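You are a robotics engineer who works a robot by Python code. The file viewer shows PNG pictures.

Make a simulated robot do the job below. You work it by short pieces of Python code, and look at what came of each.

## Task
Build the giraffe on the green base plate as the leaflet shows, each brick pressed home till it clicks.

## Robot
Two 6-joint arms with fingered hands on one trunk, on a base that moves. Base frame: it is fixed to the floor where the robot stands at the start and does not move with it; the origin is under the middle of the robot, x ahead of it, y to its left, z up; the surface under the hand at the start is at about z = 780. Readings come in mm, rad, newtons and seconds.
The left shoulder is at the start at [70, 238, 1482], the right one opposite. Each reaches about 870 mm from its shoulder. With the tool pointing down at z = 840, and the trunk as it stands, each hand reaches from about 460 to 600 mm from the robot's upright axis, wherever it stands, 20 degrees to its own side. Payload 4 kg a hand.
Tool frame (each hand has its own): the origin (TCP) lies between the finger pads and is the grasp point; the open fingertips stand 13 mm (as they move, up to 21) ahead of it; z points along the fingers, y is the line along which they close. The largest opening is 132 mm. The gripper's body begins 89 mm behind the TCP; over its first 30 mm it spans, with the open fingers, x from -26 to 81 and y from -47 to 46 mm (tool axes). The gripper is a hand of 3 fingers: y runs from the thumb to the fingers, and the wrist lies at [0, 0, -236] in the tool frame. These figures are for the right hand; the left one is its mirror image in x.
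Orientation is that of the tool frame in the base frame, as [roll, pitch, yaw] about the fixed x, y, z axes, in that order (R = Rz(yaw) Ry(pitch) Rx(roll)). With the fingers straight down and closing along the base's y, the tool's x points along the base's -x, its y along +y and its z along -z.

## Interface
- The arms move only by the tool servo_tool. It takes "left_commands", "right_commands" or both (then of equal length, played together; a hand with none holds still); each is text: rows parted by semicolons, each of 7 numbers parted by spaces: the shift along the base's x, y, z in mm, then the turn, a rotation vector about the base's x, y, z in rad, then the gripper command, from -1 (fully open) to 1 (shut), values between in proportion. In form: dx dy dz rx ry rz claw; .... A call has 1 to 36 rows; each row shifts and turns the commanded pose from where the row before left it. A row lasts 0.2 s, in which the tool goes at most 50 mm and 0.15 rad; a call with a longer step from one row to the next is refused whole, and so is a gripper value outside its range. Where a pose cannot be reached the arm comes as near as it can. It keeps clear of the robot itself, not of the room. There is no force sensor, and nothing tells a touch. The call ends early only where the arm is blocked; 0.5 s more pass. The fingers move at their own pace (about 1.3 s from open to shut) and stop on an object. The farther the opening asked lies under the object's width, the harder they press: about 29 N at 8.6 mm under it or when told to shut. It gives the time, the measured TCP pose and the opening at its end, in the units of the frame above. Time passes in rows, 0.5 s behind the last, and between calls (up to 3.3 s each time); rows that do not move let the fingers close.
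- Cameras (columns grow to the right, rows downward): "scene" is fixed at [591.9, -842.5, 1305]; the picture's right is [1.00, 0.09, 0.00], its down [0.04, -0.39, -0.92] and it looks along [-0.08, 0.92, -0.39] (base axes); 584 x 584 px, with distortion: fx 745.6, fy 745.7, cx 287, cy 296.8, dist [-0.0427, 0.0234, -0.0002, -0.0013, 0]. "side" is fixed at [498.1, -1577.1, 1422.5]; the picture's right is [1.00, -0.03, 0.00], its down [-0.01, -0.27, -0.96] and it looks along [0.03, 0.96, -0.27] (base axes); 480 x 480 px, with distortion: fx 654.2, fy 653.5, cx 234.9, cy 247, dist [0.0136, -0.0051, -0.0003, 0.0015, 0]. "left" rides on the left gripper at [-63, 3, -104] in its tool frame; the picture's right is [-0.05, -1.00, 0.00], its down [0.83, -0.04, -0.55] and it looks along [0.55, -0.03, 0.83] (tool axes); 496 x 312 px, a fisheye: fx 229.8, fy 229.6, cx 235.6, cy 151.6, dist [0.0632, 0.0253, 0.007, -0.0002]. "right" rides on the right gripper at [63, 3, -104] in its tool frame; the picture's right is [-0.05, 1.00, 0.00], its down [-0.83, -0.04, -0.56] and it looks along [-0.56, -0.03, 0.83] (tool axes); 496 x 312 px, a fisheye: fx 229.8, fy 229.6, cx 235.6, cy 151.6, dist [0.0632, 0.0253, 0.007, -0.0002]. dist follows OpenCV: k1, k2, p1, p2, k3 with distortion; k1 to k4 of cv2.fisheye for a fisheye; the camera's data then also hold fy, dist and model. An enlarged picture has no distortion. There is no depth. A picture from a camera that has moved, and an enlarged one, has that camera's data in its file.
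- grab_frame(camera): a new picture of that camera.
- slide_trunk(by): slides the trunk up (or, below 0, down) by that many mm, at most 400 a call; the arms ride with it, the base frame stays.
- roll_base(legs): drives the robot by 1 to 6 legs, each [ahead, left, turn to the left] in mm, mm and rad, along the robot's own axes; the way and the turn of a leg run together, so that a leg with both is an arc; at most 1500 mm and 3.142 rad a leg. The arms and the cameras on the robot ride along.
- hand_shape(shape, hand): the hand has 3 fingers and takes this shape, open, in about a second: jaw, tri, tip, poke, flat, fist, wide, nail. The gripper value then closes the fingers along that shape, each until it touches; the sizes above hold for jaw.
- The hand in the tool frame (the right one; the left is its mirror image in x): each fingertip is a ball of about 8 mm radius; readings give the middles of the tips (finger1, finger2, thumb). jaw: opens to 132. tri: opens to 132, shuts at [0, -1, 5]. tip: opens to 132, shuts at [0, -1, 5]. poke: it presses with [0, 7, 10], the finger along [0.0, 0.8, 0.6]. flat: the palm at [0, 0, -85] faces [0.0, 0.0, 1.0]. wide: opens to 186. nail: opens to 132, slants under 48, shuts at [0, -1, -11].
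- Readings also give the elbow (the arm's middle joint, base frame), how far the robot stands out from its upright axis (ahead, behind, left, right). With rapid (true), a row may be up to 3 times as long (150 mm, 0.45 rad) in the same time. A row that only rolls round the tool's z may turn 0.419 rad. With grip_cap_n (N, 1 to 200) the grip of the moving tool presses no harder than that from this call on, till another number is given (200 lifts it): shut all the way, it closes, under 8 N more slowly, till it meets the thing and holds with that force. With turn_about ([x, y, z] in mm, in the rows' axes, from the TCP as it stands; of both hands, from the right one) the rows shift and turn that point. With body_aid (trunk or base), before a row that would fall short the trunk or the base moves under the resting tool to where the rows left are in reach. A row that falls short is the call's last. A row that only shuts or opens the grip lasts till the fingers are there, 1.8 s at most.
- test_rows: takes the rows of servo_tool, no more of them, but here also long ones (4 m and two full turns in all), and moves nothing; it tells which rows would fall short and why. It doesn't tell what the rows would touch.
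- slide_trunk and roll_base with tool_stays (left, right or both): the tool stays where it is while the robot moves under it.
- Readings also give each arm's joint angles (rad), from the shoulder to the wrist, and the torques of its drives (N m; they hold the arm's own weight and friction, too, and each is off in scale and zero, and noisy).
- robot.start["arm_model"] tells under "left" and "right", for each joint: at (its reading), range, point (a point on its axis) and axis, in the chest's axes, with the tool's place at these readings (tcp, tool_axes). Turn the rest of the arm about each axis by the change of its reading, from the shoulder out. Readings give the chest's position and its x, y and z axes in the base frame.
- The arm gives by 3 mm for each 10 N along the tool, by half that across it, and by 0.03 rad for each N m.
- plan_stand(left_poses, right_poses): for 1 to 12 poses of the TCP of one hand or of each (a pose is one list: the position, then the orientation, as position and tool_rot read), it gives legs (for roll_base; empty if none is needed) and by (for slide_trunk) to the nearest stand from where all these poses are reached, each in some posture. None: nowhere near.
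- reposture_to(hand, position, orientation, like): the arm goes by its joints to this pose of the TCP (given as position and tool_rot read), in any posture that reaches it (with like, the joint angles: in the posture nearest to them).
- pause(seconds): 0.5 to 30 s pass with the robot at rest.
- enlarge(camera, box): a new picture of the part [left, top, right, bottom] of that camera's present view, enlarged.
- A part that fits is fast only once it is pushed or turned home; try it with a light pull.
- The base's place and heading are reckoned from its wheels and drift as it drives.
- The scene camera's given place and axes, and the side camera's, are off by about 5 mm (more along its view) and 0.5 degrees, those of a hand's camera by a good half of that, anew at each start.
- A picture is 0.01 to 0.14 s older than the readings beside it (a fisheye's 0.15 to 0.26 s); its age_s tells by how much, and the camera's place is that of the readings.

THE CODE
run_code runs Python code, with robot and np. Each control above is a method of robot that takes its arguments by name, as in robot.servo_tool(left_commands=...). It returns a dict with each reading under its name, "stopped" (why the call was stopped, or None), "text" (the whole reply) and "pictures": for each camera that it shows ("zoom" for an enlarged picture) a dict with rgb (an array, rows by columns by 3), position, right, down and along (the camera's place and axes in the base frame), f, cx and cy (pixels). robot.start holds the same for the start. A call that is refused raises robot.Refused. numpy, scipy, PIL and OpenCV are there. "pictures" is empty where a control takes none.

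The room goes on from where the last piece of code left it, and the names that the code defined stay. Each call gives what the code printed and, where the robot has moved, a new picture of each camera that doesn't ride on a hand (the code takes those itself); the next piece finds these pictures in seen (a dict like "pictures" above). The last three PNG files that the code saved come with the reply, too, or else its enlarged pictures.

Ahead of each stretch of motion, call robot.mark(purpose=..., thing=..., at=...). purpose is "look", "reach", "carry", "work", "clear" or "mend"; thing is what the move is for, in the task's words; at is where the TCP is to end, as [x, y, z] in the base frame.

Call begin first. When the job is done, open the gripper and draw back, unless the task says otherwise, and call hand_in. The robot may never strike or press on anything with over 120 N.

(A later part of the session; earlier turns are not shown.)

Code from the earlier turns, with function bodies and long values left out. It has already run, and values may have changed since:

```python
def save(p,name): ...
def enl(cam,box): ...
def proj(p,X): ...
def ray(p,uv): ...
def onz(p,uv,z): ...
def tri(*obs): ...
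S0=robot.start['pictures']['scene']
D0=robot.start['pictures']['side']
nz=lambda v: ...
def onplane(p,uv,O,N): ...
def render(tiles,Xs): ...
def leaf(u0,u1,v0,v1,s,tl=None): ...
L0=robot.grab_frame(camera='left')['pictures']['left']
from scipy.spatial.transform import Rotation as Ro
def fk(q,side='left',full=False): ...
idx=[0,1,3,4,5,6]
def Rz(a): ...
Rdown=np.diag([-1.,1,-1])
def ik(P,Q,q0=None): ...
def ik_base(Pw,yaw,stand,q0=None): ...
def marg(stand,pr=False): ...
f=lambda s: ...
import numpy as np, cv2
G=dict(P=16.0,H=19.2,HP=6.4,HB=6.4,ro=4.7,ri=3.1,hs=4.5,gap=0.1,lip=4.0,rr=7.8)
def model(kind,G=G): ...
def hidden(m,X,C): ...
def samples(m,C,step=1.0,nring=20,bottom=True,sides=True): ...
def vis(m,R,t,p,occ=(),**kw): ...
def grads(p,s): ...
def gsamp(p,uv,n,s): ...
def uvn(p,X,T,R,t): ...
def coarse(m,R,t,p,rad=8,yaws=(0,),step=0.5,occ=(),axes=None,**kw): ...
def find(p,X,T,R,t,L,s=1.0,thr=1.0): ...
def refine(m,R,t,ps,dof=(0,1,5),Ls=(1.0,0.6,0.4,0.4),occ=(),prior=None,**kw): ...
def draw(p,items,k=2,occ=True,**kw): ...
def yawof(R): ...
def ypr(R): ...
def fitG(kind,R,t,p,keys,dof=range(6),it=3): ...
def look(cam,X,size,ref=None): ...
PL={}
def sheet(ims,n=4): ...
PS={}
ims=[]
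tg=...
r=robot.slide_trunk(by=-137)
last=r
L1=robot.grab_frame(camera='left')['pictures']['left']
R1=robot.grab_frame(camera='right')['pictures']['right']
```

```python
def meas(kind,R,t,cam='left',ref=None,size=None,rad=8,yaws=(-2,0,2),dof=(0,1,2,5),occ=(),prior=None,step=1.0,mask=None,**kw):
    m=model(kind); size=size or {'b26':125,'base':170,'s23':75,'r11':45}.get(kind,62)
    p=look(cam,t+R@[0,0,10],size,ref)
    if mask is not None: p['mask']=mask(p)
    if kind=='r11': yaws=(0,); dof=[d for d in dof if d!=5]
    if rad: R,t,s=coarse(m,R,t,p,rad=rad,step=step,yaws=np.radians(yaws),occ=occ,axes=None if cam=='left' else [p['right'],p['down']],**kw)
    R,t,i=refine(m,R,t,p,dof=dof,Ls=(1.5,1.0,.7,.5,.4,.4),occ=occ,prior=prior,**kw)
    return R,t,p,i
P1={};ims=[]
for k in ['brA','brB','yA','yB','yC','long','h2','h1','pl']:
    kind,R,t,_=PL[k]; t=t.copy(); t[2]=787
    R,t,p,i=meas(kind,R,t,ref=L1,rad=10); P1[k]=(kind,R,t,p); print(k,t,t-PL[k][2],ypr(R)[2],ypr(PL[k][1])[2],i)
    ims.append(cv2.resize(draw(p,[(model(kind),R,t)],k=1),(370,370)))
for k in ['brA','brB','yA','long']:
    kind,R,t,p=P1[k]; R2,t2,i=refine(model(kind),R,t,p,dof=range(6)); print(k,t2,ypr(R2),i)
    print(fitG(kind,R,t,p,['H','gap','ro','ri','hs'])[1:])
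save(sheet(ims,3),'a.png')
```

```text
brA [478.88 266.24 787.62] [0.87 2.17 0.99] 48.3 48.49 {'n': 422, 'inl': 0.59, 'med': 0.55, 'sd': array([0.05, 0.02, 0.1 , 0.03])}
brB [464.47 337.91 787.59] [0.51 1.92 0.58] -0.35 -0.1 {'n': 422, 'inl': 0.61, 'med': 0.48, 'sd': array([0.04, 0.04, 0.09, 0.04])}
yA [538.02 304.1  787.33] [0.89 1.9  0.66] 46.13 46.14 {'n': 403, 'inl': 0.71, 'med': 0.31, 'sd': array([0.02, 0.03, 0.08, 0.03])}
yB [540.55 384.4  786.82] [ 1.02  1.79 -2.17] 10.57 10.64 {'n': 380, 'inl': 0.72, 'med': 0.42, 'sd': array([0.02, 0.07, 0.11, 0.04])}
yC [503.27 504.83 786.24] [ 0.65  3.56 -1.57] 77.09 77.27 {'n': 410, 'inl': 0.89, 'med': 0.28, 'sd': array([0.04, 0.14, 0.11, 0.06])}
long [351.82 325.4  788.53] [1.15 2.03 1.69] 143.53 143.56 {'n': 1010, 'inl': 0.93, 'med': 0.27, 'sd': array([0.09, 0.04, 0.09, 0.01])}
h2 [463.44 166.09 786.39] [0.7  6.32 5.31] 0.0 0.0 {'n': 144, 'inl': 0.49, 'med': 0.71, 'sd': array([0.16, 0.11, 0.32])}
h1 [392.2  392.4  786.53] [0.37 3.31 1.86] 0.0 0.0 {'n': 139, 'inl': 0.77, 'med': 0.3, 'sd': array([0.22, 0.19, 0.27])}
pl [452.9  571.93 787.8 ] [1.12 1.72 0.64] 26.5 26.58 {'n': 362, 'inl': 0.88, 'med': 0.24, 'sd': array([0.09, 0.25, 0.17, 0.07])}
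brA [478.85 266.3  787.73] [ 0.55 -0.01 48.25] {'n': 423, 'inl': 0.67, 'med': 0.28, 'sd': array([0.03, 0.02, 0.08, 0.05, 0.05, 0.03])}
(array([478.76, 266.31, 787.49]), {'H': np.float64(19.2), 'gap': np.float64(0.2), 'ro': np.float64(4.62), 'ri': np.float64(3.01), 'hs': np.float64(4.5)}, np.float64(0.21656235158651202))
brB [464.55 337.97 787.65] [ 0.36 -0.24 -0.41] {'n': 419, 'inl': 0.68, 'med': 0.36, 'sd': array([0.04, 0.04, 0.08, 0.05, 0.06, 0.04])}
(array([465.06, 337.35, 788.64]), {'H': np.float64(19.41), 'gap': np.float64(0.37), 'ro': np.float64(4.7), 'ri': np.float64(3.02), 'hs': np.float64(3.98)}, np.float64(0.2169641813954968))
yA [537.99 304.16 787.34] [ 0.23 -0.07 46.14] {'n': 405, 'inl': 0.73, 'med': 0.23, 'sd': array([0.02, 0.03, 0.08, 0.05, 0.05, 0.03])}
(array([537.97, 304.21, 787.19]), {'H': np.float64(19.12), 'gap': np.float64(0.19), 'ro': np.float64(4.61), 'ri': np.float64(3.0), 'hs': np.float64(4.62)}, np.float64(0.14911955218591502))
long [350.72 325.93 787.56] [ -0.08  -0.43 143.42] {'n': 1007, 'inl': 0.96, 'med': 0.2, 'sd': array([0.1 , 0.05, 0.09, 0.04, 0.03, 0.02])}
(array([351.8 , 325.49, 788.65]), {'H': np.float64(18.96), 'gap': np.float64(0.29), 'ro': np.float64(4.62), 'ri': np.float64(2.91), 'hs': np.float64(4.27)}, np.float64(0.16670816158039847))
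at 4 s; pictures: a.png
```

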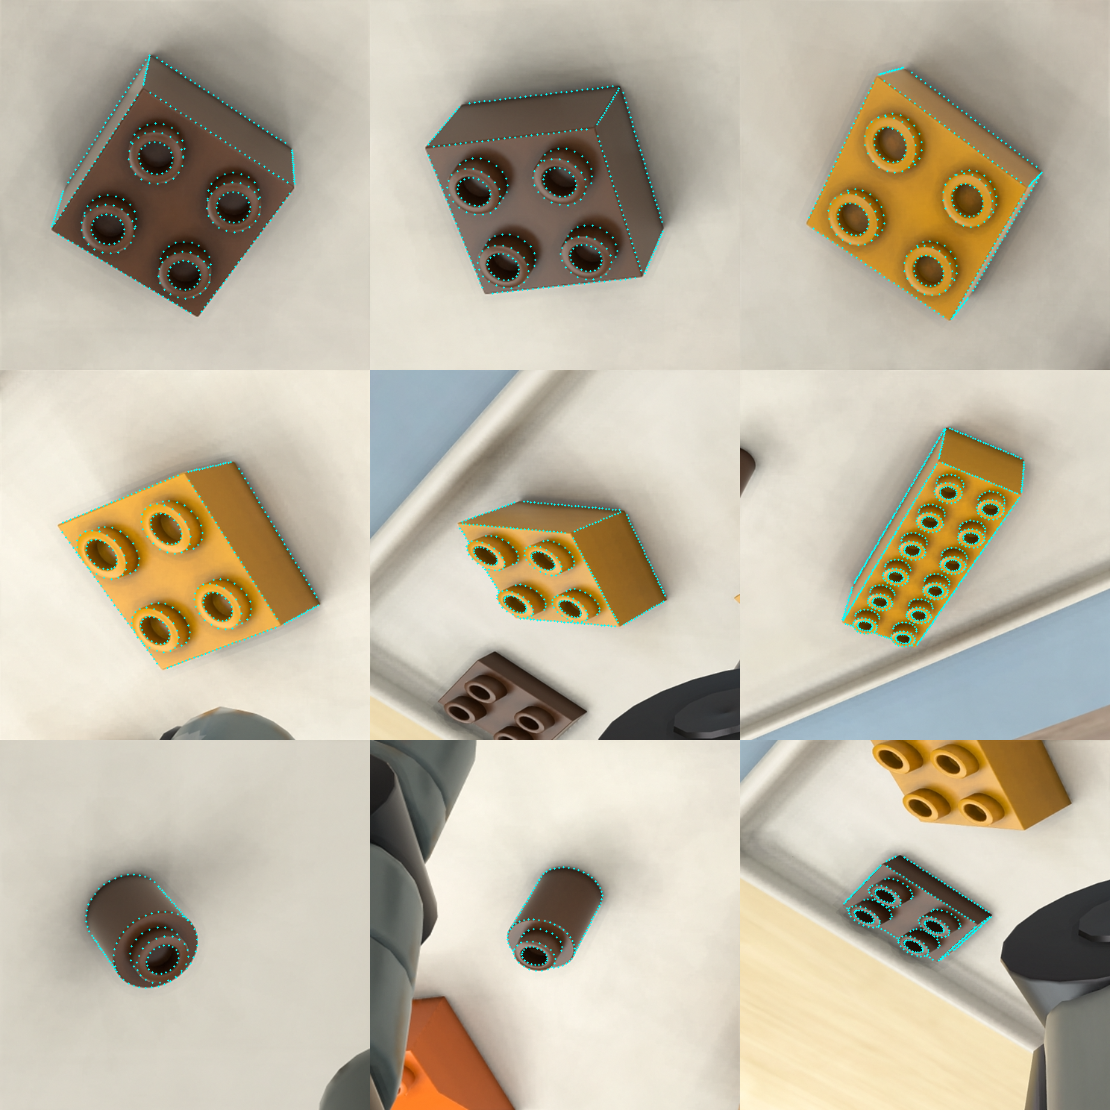

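```python
G.update(H=19.2,HP=6.3,HB=6.25,ro=4.65,ri=2.97,hs=4.45,gap=0.2)
from scipy.interpolate import PchipInterpolator
def Rtool(r): return Ro.from_euler('xyz',r['left_tool_rot']).as_matrix()
def claw_of(w): return float(np.clip(1-w/66.,-1,1))
cmd=dict(P=np.array(last['left_position'],float),R=Rtool(last),c=-1.0)
LOG=[]
def show(r):
    R=Rtool(r)
    print('t',r['time'],'stop',r['stopped'],'P',r['left_position'],'ypr',ypr(R@Rdown.T),'open',r['left_opening'],'| meas-cmd',np.array(r['left_position'])-cmd['P'],np.degrees(Ro.from_matrix(R@cmd['R'].T).as_rotvec()),'| chest z',r['chest position'][2])
def send(Ps,Rs,cs,quiet=False,**kw):
    global last
    rows=[];P=cmd['P'];R=cmd['R']
    for p,r_,c in zip(Ps,Rs,cs):
        d=np.array(p)-P; w=Ro.from_matrix(r_@R.T).as_rotvec(); rows.append(' '.join('%.3f'%x for x in d)+' '+' '.join('%.5f'%x for x in w)+' %.4f'%c); P=np.array(p,float);R=r_
    if kw.pop('test',False): return robot.test_rows(left_commands='; '.join(rows))
    r=robot.servo_tool(left_commands='; '.join(rows),**kw); cmd.update(P=P,R=R,c=cs[-1]); last=r; LOG.append((dict(cmd),{k:v for k,v in r.items() if k!='pictures'}))
    if not quiet: show(r)
    if r['stopped']: print(r['text'])
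    return r
def plan(way,R1=None,c=None,v=38,wmax=0.13,turn=(0,1),cwin=(0,1),nmin=2,start=None):
    """smooth path through the way points; turn and grip change on the way"""
    st=start or cmd
    pts=np.array([st['P']]+[np.array(w,float) for w in way]); R0=st['R']; R1=R0 if R1 is None else R1; c=st['c'] if c is None else c
    seg=np.maximum(np.linalg.norm(np.diff(pts,axis=0),axis=1),1e-3); s=np.r_[0,np.cumsum(seg)]; f=PchipInterpolator(s/s[-1],pts)
    w=Ro.from_matrix(R1@R0.T).as_rotvec()
    for n in range(nmin,37):
        u=np.arange(n+1)/n; e=0.75*(u*u*(3-2*u))+0.25*u
        Ps=f(e); a=np.clip((e-turn[0])/(turn[1]-turn[0]),0,1); b=np.clip((e-cwin[0])/(cwin[1]-cwin[0]),0,1)
        if np.linalg.norm(np.diff(Ps,axis=0),axis=1).max()<=v and np.diff(a).max()*np.linalg.norm(w)<=wmax: break
    return list(Ps[1:]),[Ro.from_rotvec(w*x).as_matrix()@R0 for x in a[1:]],[st['c']+(c-st['c'])*x for x in b[1:]]
def go(way,R1=None,c=None,v=38,wmax=0.13,turn=(0,1),cwin=(0,1),nmin=2,**kw):
    return send(*plan(way,R1,c,v,wmax,turn,cwin,nmin),**kw)
def Ryaw(a): return Rz(a)@Rdown
kind,R,t,_=P1['brA']; psi=yawof(R)-np.pi/2
tgt=np.r_[t[:2],843]
robot.mark(purpose='reach',thing='first brown 2x2 brick',at=[t[0],t[1],815])
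r=go([tgt],Ryaw(psi),claw_of(52)); print(r['left_fingertips'],r['left_joint angles'])
L2=robot.grab_frame(camera='left')['pictures']['left']; save(L2,'a.png')
R,t,p,i=meas(kind,R,t,ref=L2,rad=4,dof=range(6)); print(t,ypr(R),i); save(draw(p,[(model(kind),R,t)]),'b.png')
zs=look('scene',t+[0,0,30],150); save(zs,'c.png')
```

```text
t 6.7 stop None P [479.2, 265.6, 844.6] ypr [  0.09   0.   -41.57] open 52.0 | meas-cmd [ 0.32 -0.64  1.6 ] [ 0.07 -0.06  0.13] | chest z 1344.6
[[-12.2, 33.8, 4.8], [12.3, 34.1, 4.8], [0.5, -35.0, 4.5]] [0.012, 0.668, 0.0, 1.6, 0.667, -1.604, 1.044]
[478.87 265.24 788.23] [ 0.73 -0.   48.22] {'n': 379, 'inl': 0.78, 'med': 0.22, 'sd': array([0.03, 0.03, 0.05, 0.07, 0.07, 0.04])}
at 7 s; pictures: scene, side, a.png, b.png, c.png
```

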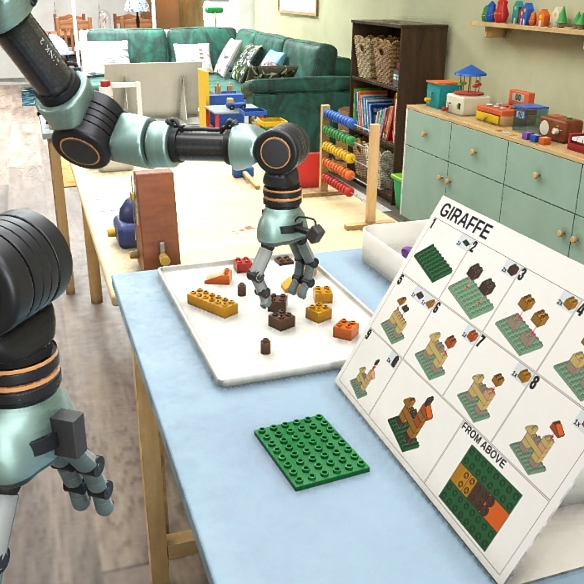

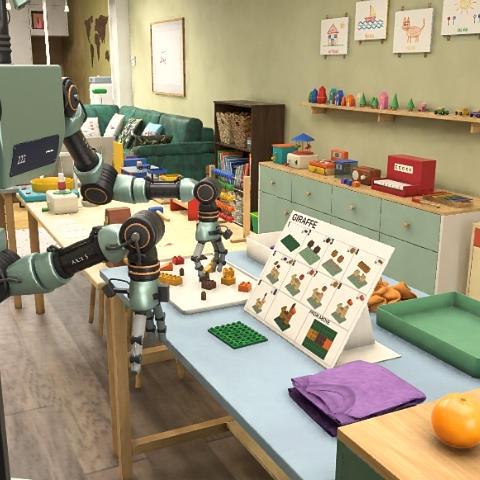

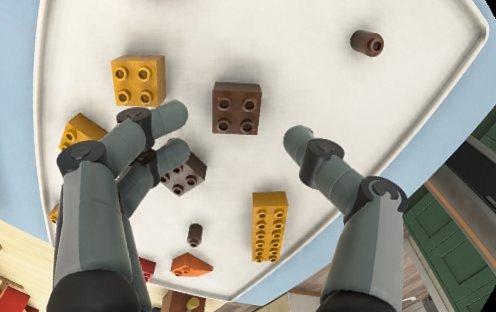

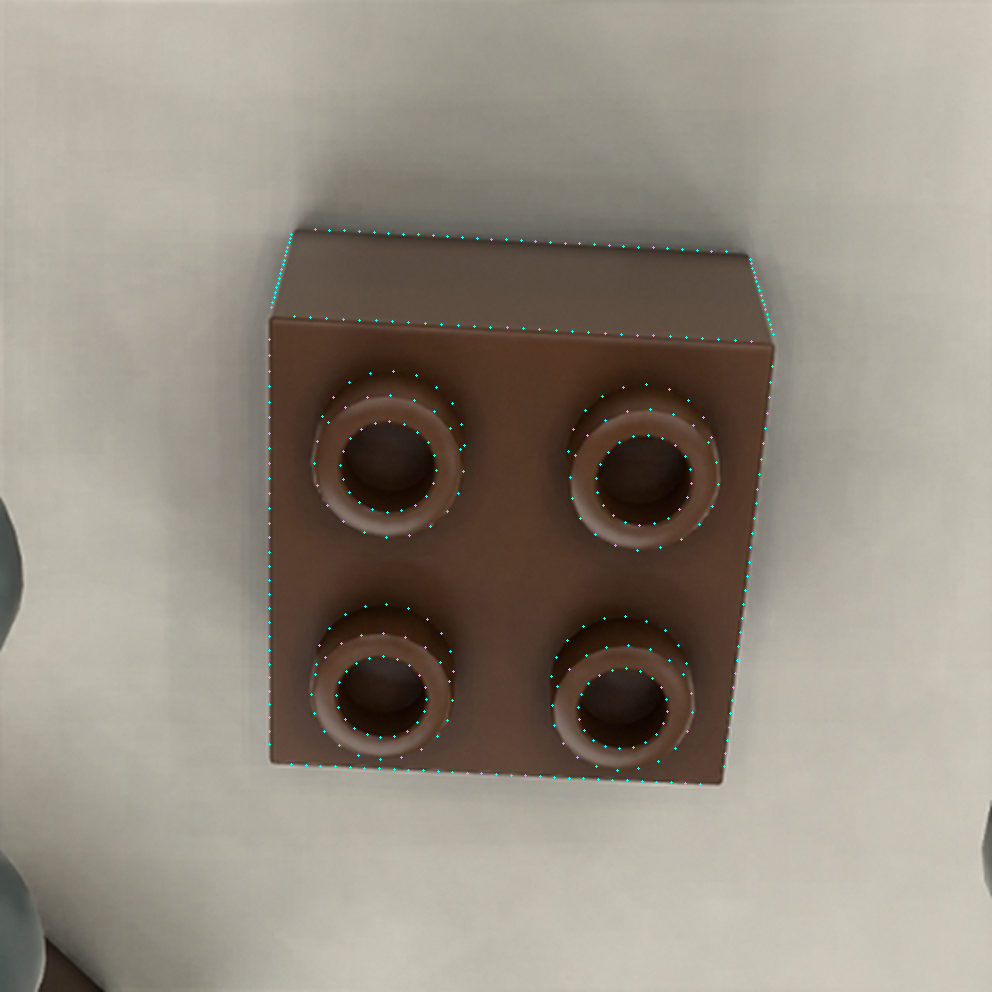

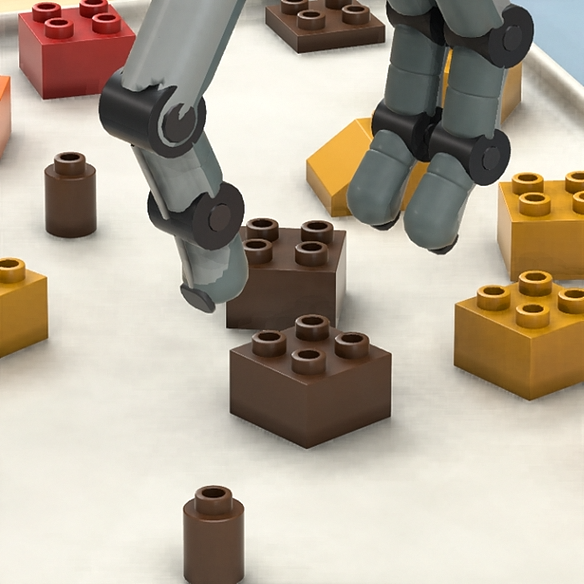

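```python
def tips(r): return np.array(r['left_position'])+np.array(r['left_fingertips'])@Rtool(r).T
def drawballs(im,p,Cs,k=2,rad=8,col=(255,0,0)):
    for C in Cs:
        d=C-p['position']; L=np.linalg.norm(d); d/=L; a=nz(np.cross(d,[0.3,0.2,1])); b=np.cross(d,a); an=np.arange(40)*np.pi/20
        for u in list(proj(p,C+rad*(np.cos(an)[:,None]*a+np.sin(an)[:,None]*b)))+[proj(p,C)]:
            cv2.circle(im,(int(round((u[0]+.5)*k-.5)),int(round((u[1]+.5)*k-.5))),1,col,-1)
    return im
up=lambda p,k=2: cv2.resize(np.asarray(p['rgb']),None,fx=k,fy=k,interpolation=cv2.INTER_CUBIC)
T=tips(last)
pa=look('left',T[:2].mean(0),55,L2); pb=look('left',T[2],55,L2)
save(np.hstack([drawballs(up(pa,1.5),pa,T,1.5),drawballs(up(pb,1.5),pb,T,1.5)]),'a.png')
# scene camera shifted so that it agrees with the hand camera on this brick
Rs_,ts_,i=refine(model('b22'),PS['brA'][1],PS['brA'][2],zs,dof=(0,1,2,5),prior=[0,2,0,0]); 
off=t-ts_; print(off)
zs2=dict(zs); zs2['position']=zs['position']+off
save(drawballs(draw(zs2,[(model('b22'),Rs_,t)]),zs2,T),'b.png')
```

```text
[ -2.72 -16.88  14.9 ]
at 7 s; pictures: a.png, b.png
```

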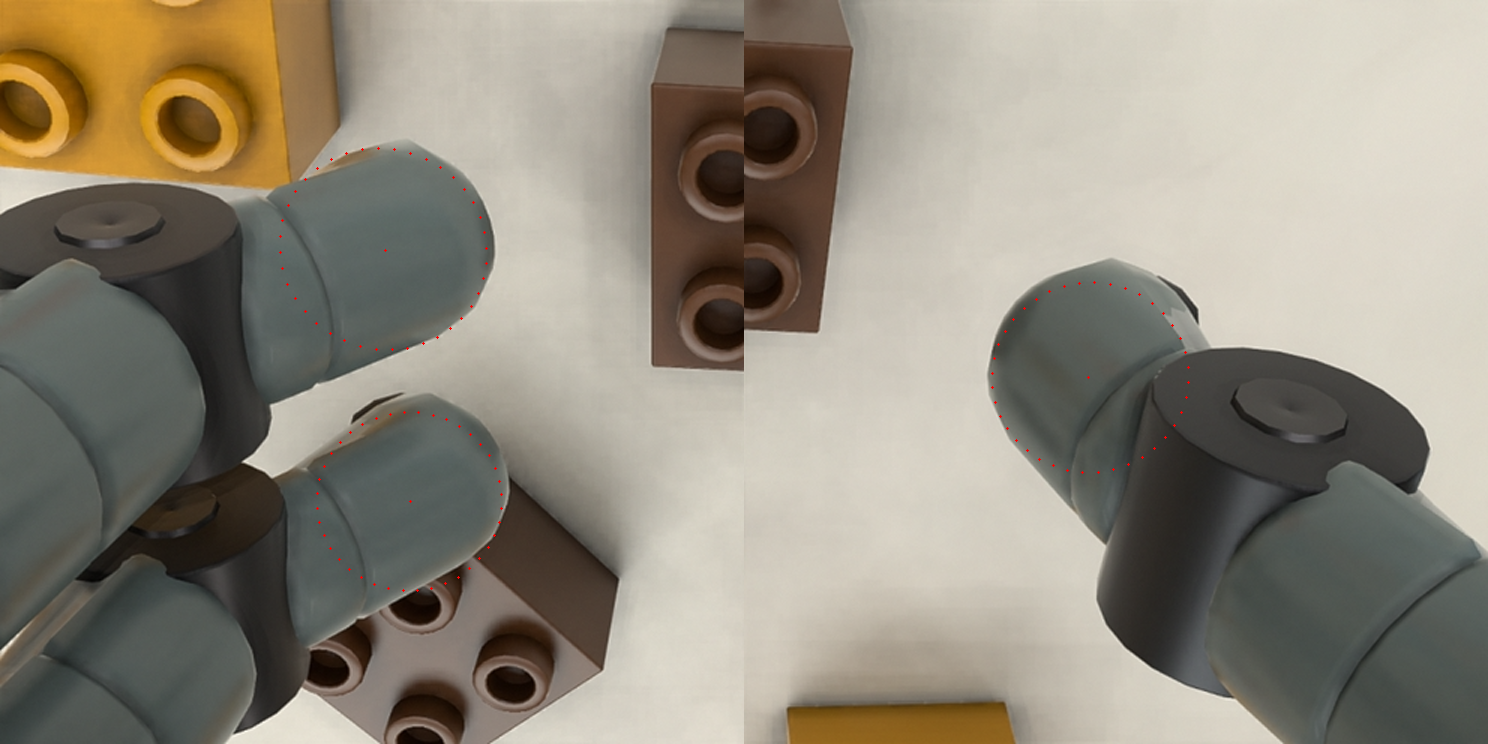

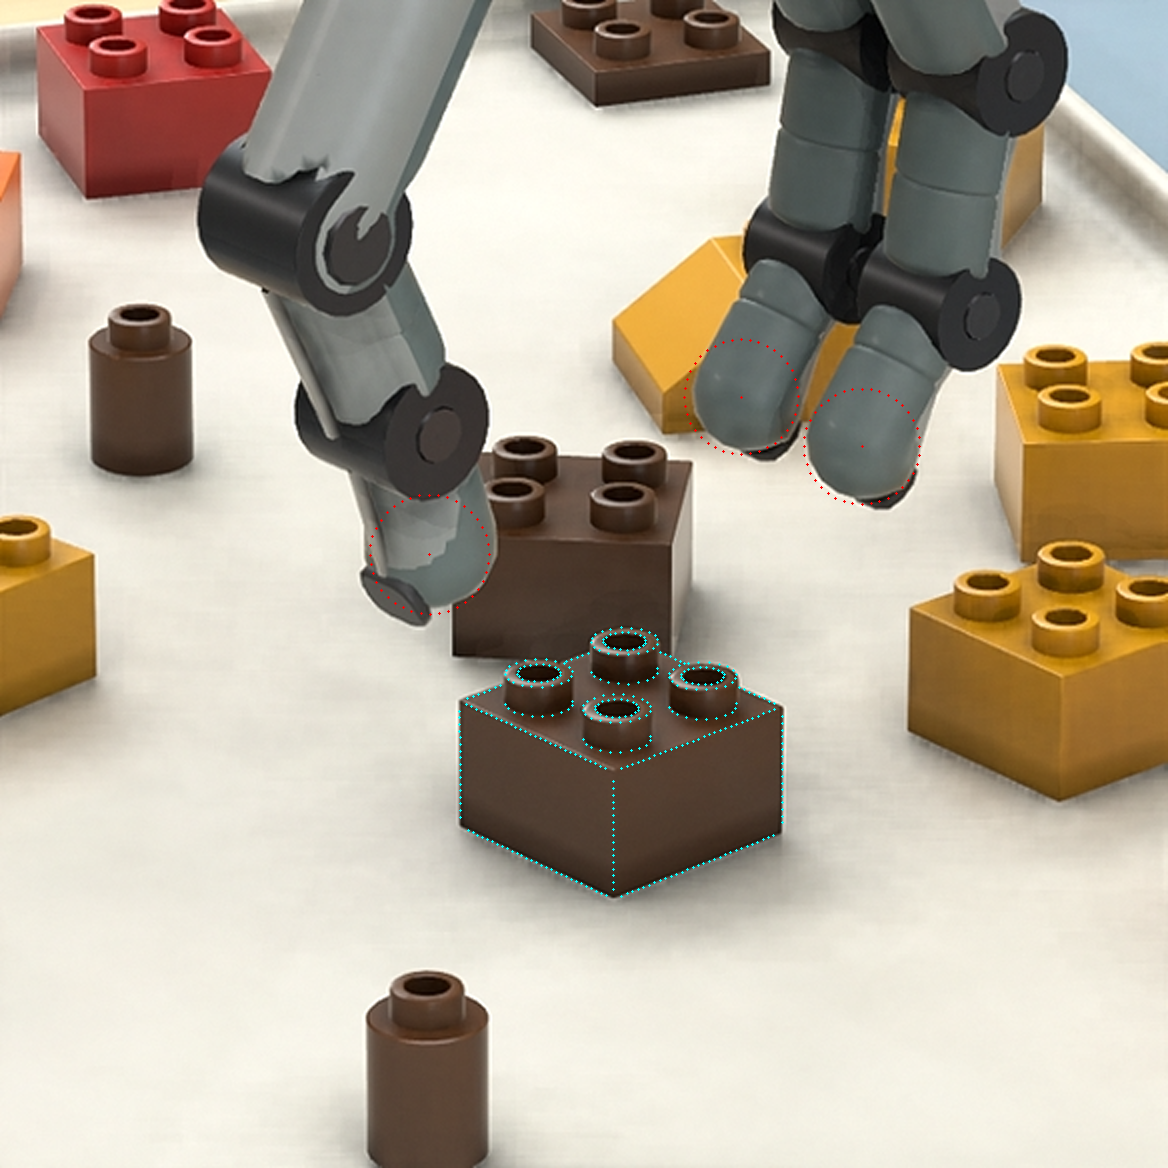

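```python
def camR(p): return np.stack([p['right'],p['down'],p['along']],1)
r0=robot.pause(seconds=0.5); L2=robot.grab_frame(camera='left')['pictures']['left']; show(r0)
print(Rtool(r0).T@(L2['position']-r0['left_position']), Rtool(robot.start).T@(L0['position']-robot.start['left_position']))
print(Rtool(r0).T@camR(L2)); print(Rtool(robot.start).T@camR(L0))
print([k for k in robot.grab_frame(camera='left').keys()])
R,t,p,i=meas(kind,R,t,ref=L2,rad=0); print(t,ypr(R),i)
```

```text
t 7.2 stop None P [479.1, 265.7, 844.5] ypr [  0.09   0.   -41.57] open 52.0 | meas-cmd [ 0.22 -0.54  1.5 ] [ 0.07 -0.06  0.13] | chest z 1344.6
[ -63.38    3.31 -103.19] [ -64.19    4.97 -103.22]
[[-0.05  0.83  0.55]
 [-1.   -0.04 -0.03]
 [-0.   -0.56  0.83]]
[[-0.05  0.83  0.55]
 [-1.   -0.04 -0.03]
 [-0.   -0.55  0.83]]
['stopped', 'text', 'taken', 'pictures']
[479.29 265.81 787.73] [ 0.73 -0.   48.22] {'n': 378, 'inl': 0.79, 'med': 0.22, 'sd': array([0.02, 0.01, 0.05, 0.03])}
at 7 s; pictures: scene, side, 097_zoom.png
```

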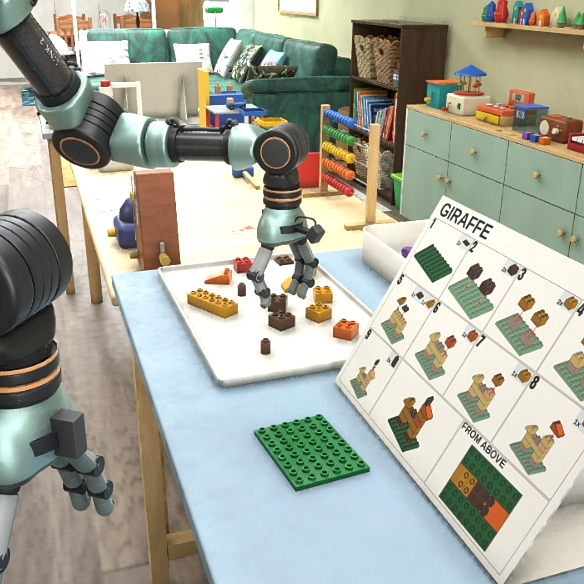

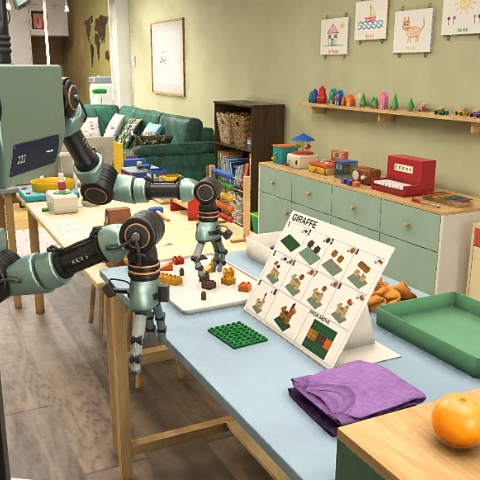

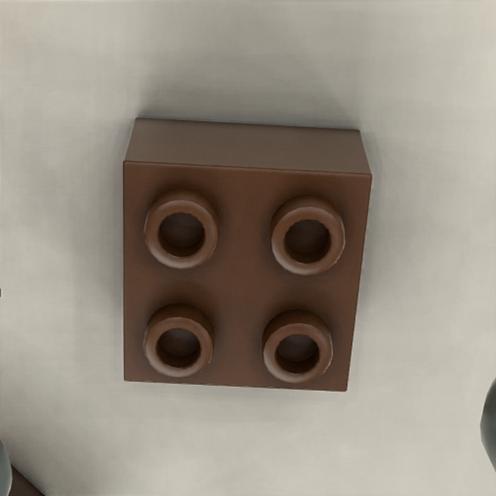

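```python
Rc=Ro.from_matrix((Rtool(r0).T@camR(L2)+Rtool(robot.start).T@camR(L0))/2).as_matrix(); tc=np.array([-63.3,3.3,-103.7])
def setcam(p,P=None,R=None):
    P=cmd['P'] if P is None else P; R=cmd['R'] if R is None else R
    A=R@Rc; p['position']=P+R@tc; p['right'],p['down'],p['along']=A[:,0].copy(),A[:,1].copy(),A[:,2].copy(); return p
def handview(): return setcam(robot.grab_frame(camera='left')['pictures']['left'])
def look(cam,X,size,ref=None):
    p=ref or (SC if cam=='scene' else D0 if cam=='side' else handview())
    X=np.array(X,float); uv=proj(p,X); h,w=p['rgb'].shape[:2]
    s=max(size*p['f']/np.linalg.norm(X-p['position'])*(1.0 if cam in('scene','side') else 1.08),w/6 if cam in('scene','side') else 60); s=min(s,h)
    x0=np.clip(uv[0]-s/2,0,w-s); y0=np.clip(uv[1]-s/2,0,h-s)
    z=enl(cam,[x0,y0,x0+s,y0+s])
    for k in ('position','right','down','along'): z[k]=p[k].copy()
    return z
SC=dict(S0); SC['position']=S0['position']+off
H=handview()
R,t,p,i=meas('b22',R,t,ref=H,rad=2); print(t,ypr(R),i)
CAL=[(dict(cmd),R,t,'brA')]
psi=yawof(R)-np.pi/2
g=t+[0,0,20.1]-Ryaw(psi)@[0,-0.5,0]
print(g)
Ps,Rs,cs=plan([g],Ryaw(psi),claw_of(44),v=14)
r=send(Ps+[g,g],Rs+[Rs[-1]]*2,cs+[claw_of(30),1.0]); print(r['left_fingertips'],r['left_joint torques'])
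H=handview(); save(H,'a.png')
R2,t2,p,i=meas('b22',Rz(psi),t,ref=H,rad=3,dof=range(6),bottom=True); print(t2,ypr(R2),i,'in tool',cmd['R'].T@(t2-cmd['P']))
save(drawballs(draw(p,[(model('b22'),R2,t2)]),p,cmd['P']+np.array(r['left_fingertips'])@cmd['R'].T),'b.png')
save(look('scene',t+[0,0,20],150),'c.png')
```

```text
[478.89 266.11 786.46] [ 0.73 -0.   48.14] {'n': 377, 'inl': 0.78, 'med': 0.25, 'sd': array([0.02, 0.02, 0.05, 0.03])}
[479.22 266.48 806.56]
t 9.6 stop None P [478.8, 263.9, 806.9] ypr [  0.09   0.   -41.57] open 29.6 | meas-cmd [-0.42 -2.58  0.34] [ 0.07 -0.06  0.28] | chest z 1344.6
[[-12.1, 21.9, 4.6], [11.2, 20.7, 4.9], [-0.5, -21.1, 3.4]] [6.75, 9.01, -0.45, 5.77, -0.01, 0.03, -0.04]
[478.65 266.13 787.62] [ -1.51   0.54 -41.92] {'n': 347, 'inl': 0.77, 'med': 0.29, 'sd': array([0.03, 0.03, 0.05, 0.06, 0.06, 0.06])} in tool [ 0.19 -0.64 18.94]
at 10 s; pictures: scene, side, a.png, b.png, c.png
```

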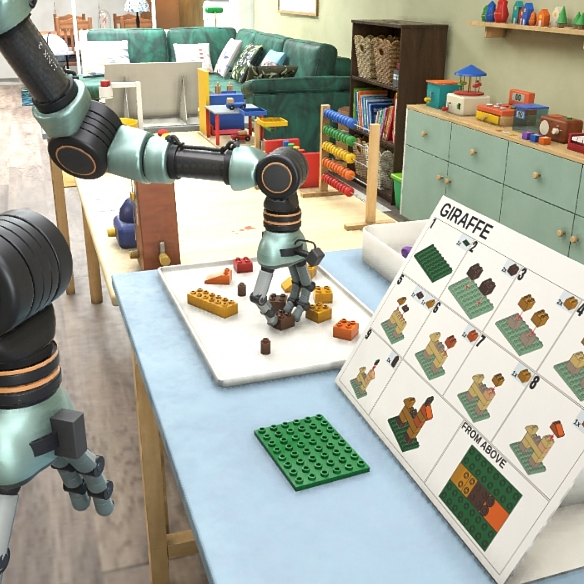

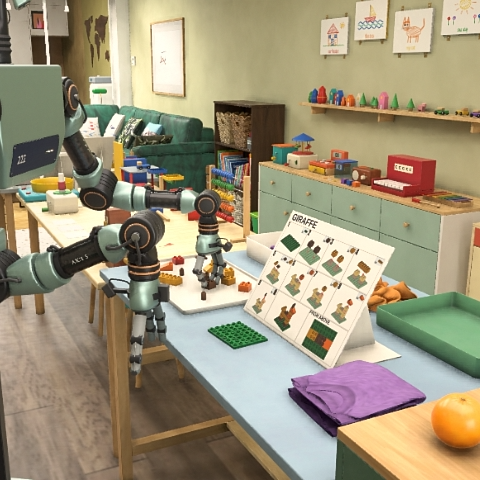

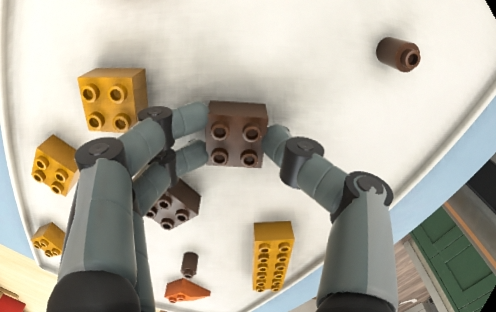

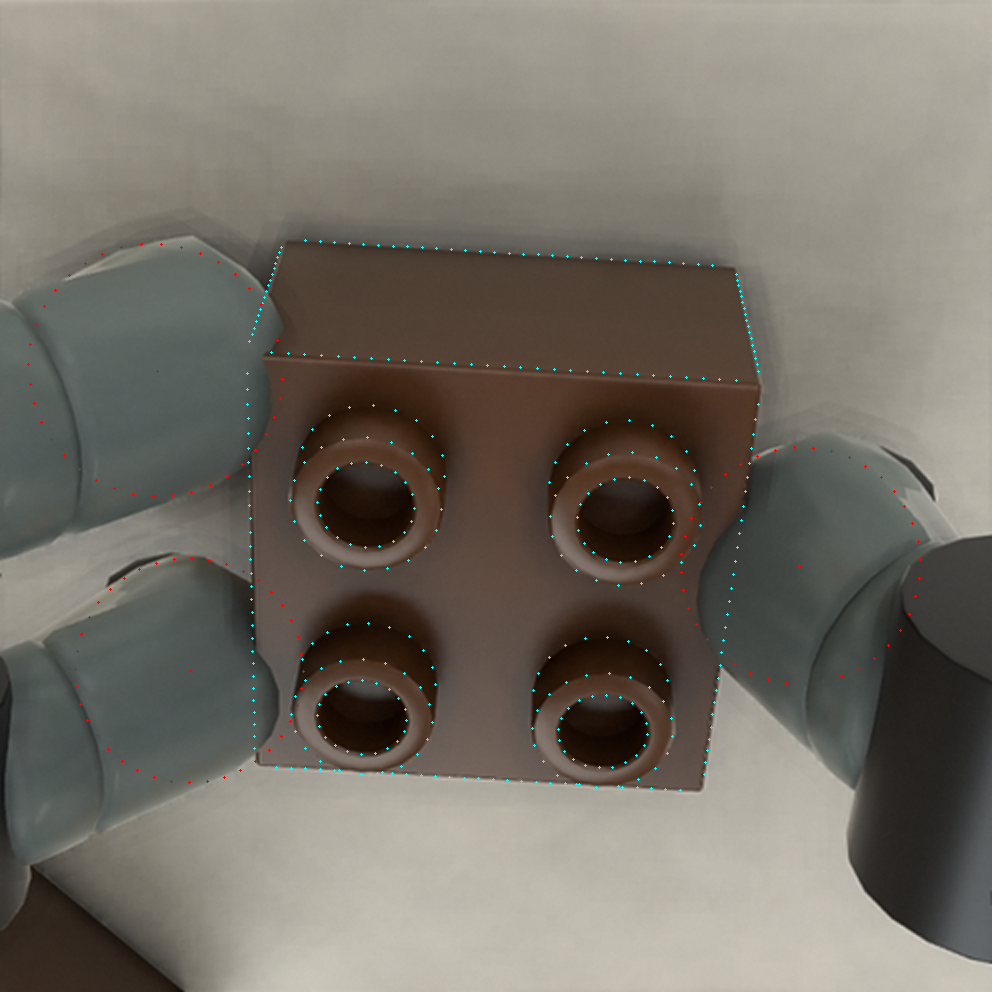

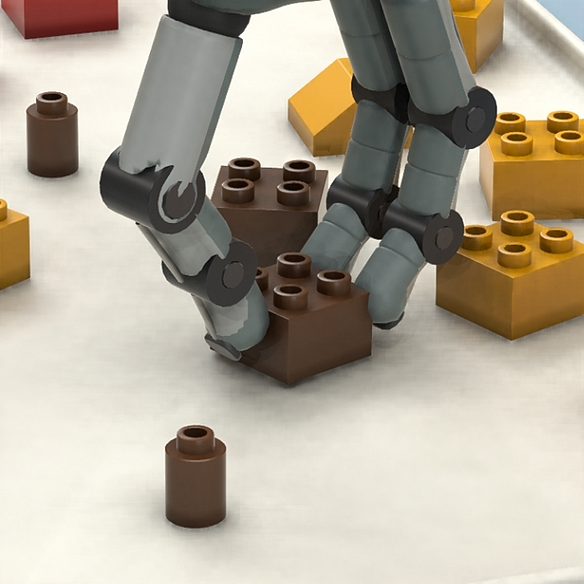

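```python
held=dict(kind='b22',R=cmd['R'].T@R2,t=cmd['R'].T@(t2-cmd['P']))
Rp=Rz(np.radians(-60.3)); tp=np.array([546,-79,783.])
def slot(x,lvl,y=0): return np.array([x,y,G['HB']+lvl*G['H']])
def tool_for(Rb,tb):
    Rt=Rb@held['R'].T; return tb-Rt@held['t'],Rt
Pt,Rt=tool_for(Rp,tp+Rp@slot(-32,0))
robot.mark(purpose='carry',thing='first brown 2x2 brick',at=list(Pt))
P0=cmd['P']
r=go([P0+[0,-3,30],P0+[12,-70,62],Pt+[-6,60,55],Pt+[0,0,28]],Ryaw(np.radians(-60.3)),turn=(0.1,0.9))
print(r['left_fingertips'],r['left_joint angles'],r['left_joint torques'])
H=handview(); save(H,'a.png')
zz=look('left',tp,170,H); save(draw(zz,[(model('base'),Rp,tp)]),'b.png')
```

```text
t 13.4 stop None P [527.4, -30.1, 850.7] ypr [  0.26   0.   -59.97] open 29.4 | meas-cmd [-2.88 21.05 14.49] [ 0.13 -0.23  0.33] | chest z 1344.9
[[-11.9, 21.9, 4.5], [12.2, 21.5, 3.7], [-0.5, -21.1, 3.4]] [0.339, -0.175, 0.0, 1.419, -0.171, -1.756, 0.731] [10.47, -3.63, -0.37, 7.24, -0.03, 0.01, -0.07]
at 13 s; pictures: scene, side, a.png, b.png
```

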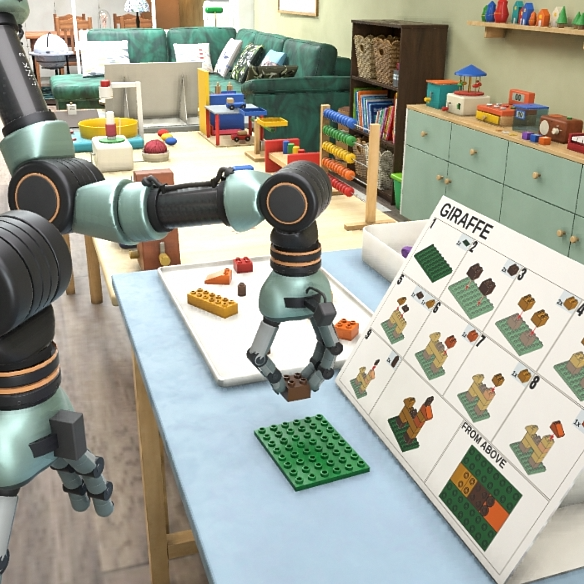

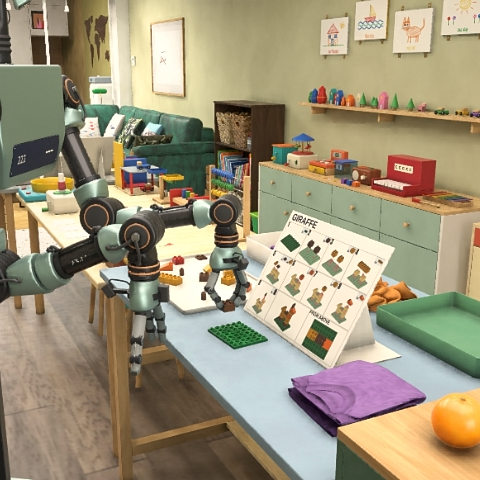

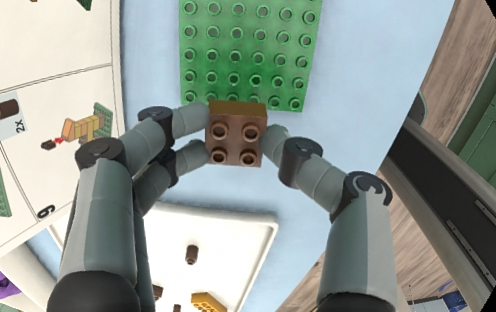

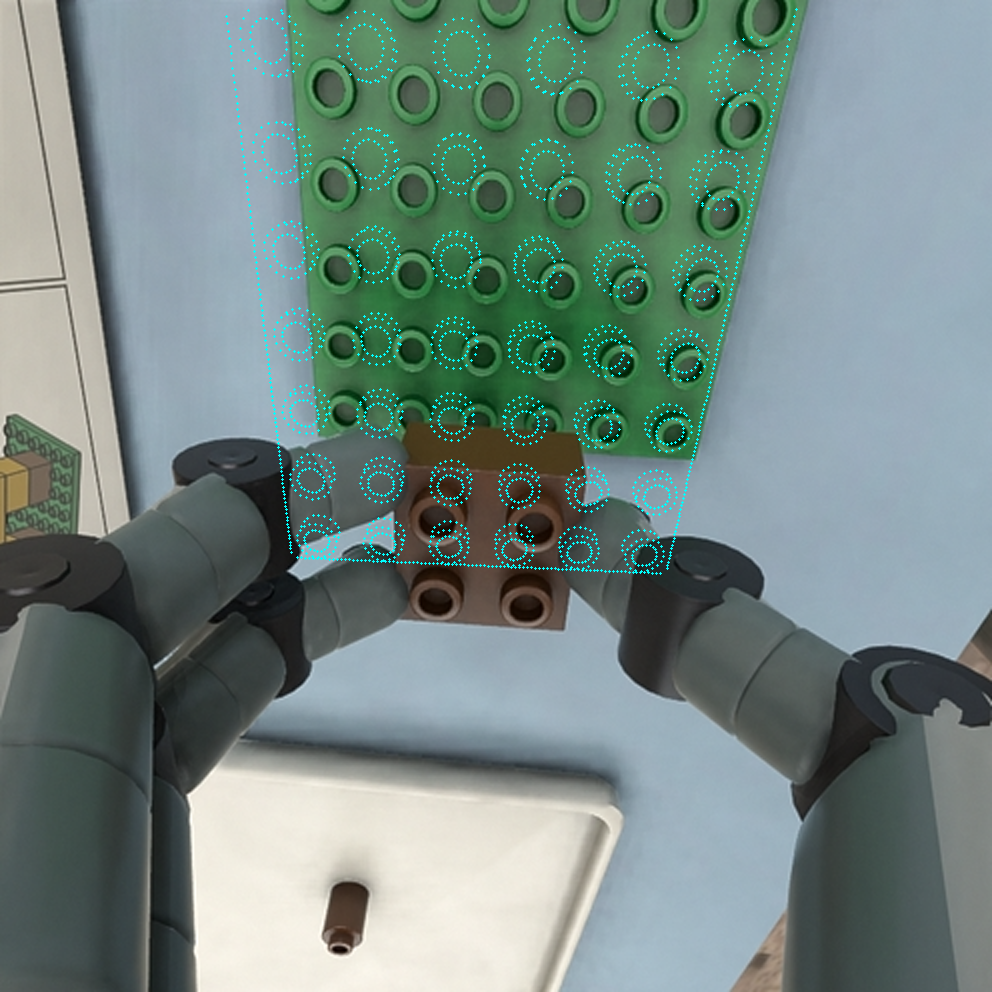

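```python
print(last['text'])
d=cmd['P']-np.array(last['left_position'])
for dd in (d,d+[0,0,-28],d+[32,-56,0],d+[32,-56,100]):
    print(dd, robot.test_rows(left_commands='%.1f %.1f %.1f 0 0 0 1'%tuple(dd))['text'])
```

```text
time: 13.4
left_position: [527.4, -30.1, 850.7]
left_tool_rot: [3.137, 0.0, 2.095]
left_opening: 29.4
left_shape: jaw
left_fingertips: [[-11.9, 21.9, 4.5], [12.2, 21.5, 3.7], [-0.5, -21.1, 3.4]]
left_joint angles: [0.339, -0.175, 0.0, 1.419, -0.171, -1.756, 0.731]
left_joint torques: [10.47, -3.63, -0.37, 7.24, -0.03, 0.01, -0.07]
left_elbow: [217.5, 40.7, 1056.1]
left hand out of reach, approached as far as the arm can: row 13 (row 13: the arm would meet the robot's body; short by 16.0 mm and 0.0 rad)
right_position: [366.7, -413.7, 895.3]
right_tool_rot: [-3.14, -0.003, 2.962]
right_opening: 132.1
right_shape: jaw
right_fingertips: [[12.0, 73.0, 4.6], [-12.2, 74.2, 5.1], [0.8, -74.6, 3.4]]
right_joint angles: [0.098, 0.0, 0.0, 1.901, 0.0, -1.997, -1.571]
right_joint torques: [8.29, 0.67, -0.26, 5.53, 0.06, -0.12, -0.02]
right_elbow: [71.5, -360.0, 1025.9]
left joints allow a turn about the tool's z of: [3.665, -2.269]
trunk travel left (down, up): [-790.0, 150.0]
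robot x, y, heading: [-16.3, -103.9, -0.181]
stands out: [589.0, 263.0, 301.0, 324.0]
chest position: [-13.9, -104.3, 1344.9]
chest axes: [[0.9839, -0.1788, -0.0024], [0.1788, 0.9839, 0.0002], [0.0023, -0.0006, 1.0]]
[  2.88 -21.05 -14.49] left hand would fall short: row 1 (row 1: the arm would meet the robot's body; short by 24.0 mm and 0.0 rad; the last pose is in reach with the trunk moved by 50.0 mm; with body_aid the robot looks for a place from which the rows are in reach)
left fingertips at the last pose, as now bent (base frame): [[555.0, -50.0, 830.0], [543.0, -29.0, 831.0], [513.0, -60.0, 832.0]]
[  2.88 -21.05 -42.49] left hand would fall short: row 1 (row 1: the arm would meet the robot's body; short by 44.0 mm and 0.0 rad; the last pose is in reach with the trunk moved by 50.0 mm; with body_aid the robot looks for a place from which the rows are in reach)
left fingertips at the last pose, as now bent (base frame): [[555.0, -50.0, 802.0], [543.0, -29.0, 803.0], [513.0, -60.0, 804.0]]
[ 34.88 -77.05 -14.49] left hand would fall short: row 1 (row 1: the arm would meet the robot's body; short by 84.0 mm and 0.0 rad; the last pose is in reach with the trunk moved by 50.0 mm; with body_aid the robot looks for a place from which the rows are in reach)
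left fingertips at the last pose, as now bent (base frame): [[587.0, -106.0, 830.0], [575.0, -85.0, 831.0], [545.0, -116.0, 832.0]]
[ 34.88 -77.05  85.51] left hand would fall short: row 1 (row 1: the arm would meet the robot's body; short by 119.0 mm and 0.0 rad; no clear posture reaches the last pose from here; it does with the base 0.0 mm ahead and -100.0 to the left; it does with the tool turned by [-0.122, 0.227, 0.0] rad about the base axes; with body_aid the robot looks for a place from which the rows are in reach)
left fingertips at the last pose, as now bent (base frame): [[587.0, -106.0, 930.0], [575.0, -85.0, 931.0], [545.0, -116.0, 932.0]]
at 13 s; pictures: scene, side
```

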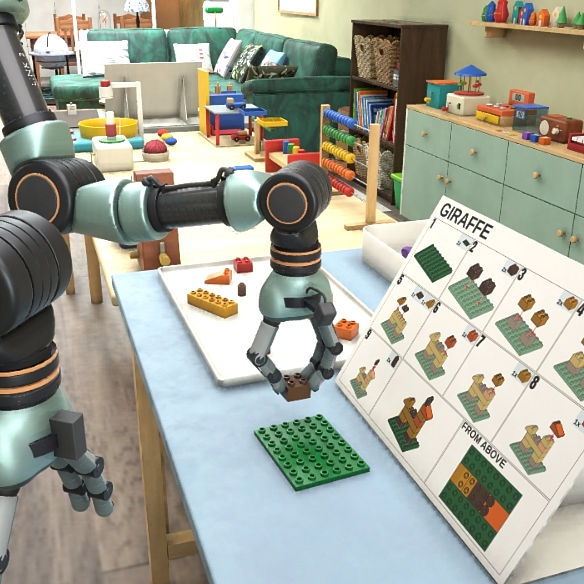

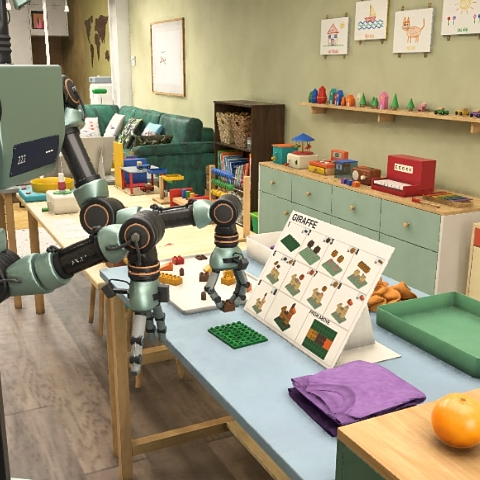

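```python
stand=(-14.2,-103.5,-0.181,1344.7)
Pn=np.array(last['left_position'])
def test_to(P,w=(0,0,0)):
    d=np.array(P)-Pn; return robot.test_rows(left_commands='%.1f %.1f %.1f %.4f %.4f %.4f 1'%(tuple(d)+tuple(w)))['text']
print(ik_base(Pn,-1.047,stand)[0])
Rh=Rz(-0.181)
for fx,z in [(480,810),(520,810),(560,810),(590,810),(500,900),(540,900),(580,900),(620,900),(560,960),(600,960)]:
    lo,hi=40,260
    for _ in range(6):
        mid=(lo+hi)/2; P=np.r_[stand[:2],0]+Rh@[fx,mid,z]; tx=test_to(P)
        if 'fall short' in tx: lo=mid; why=tx[25:90]
        else: hi=mid
    P=np.r_[stand[:2],0]+Rh@[fx,hi,z]; print(fx,z,hi,ik_base(P,-1.047,stand)[0][idx],why)
```

```text
[ 0.35 -0.17  0.    1.4  -0.16 -1.75  0.73]
480 810 180.9375 [ 0.21 -0.15  1.47 -0.14 -1.68  0.72] t: row 1 (row 1: the arm would meet the robot's body; short by 52
520 810 163.75 [ 0.35 -0.17  1.27 -0.15 -1.62  0.75] t: row 1 (row 1: the arm would meet the robot's body; short by 32
560 810 132.8125 [ 0.51 -0.2   1.01 -0.18 -1.53  0.81] t: row 1 (row 1: the arm would meet the robot's body; short by 64
590 810 108.75 [ 0.68 -0.22  0.73 -0.17 -1.42  0.87] t: row 1 (row 1: the arm would meet the robot's body; short by 96
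500 900 184.375 [ 0.31 -0.16  1.61 -0.16 -1.93  0.7 ] t: row 1 (row 1: the arm would meet the robot's body; short by 44
540 900 160.3125 [ 0.44 -0.19  1.41 -0.18 -1.86  0.74] t: row 1 (row 1: the arm would meet the robot's body; short by 38
580 900 129.375 [ 0.59 -0.23  1.16 -0.19 -1.77  0.8 ] t: row 1 (row 1: the arm would meet the robot's body; short by 69
620 900 95.0 [ 0.79 -0.26  0.81 -0.18 -1.62  0.88] t: row 1 (row 1: the arm would meet the robot's body; short by 13
560 960 146.5625 [ 0.56 -0.23  1.41 -0.21 -1.98  0.74] t: row 1 (row 1: the arm would meet the robot's body; short by 11
600 960 119.0625 [ 0.71 -0.25  1.15 -0.2  -1.88  0.81] t: row 1 (row 1: the arm would meet the robot's body; short by 12
at 13 s; pictures: scene, side
```

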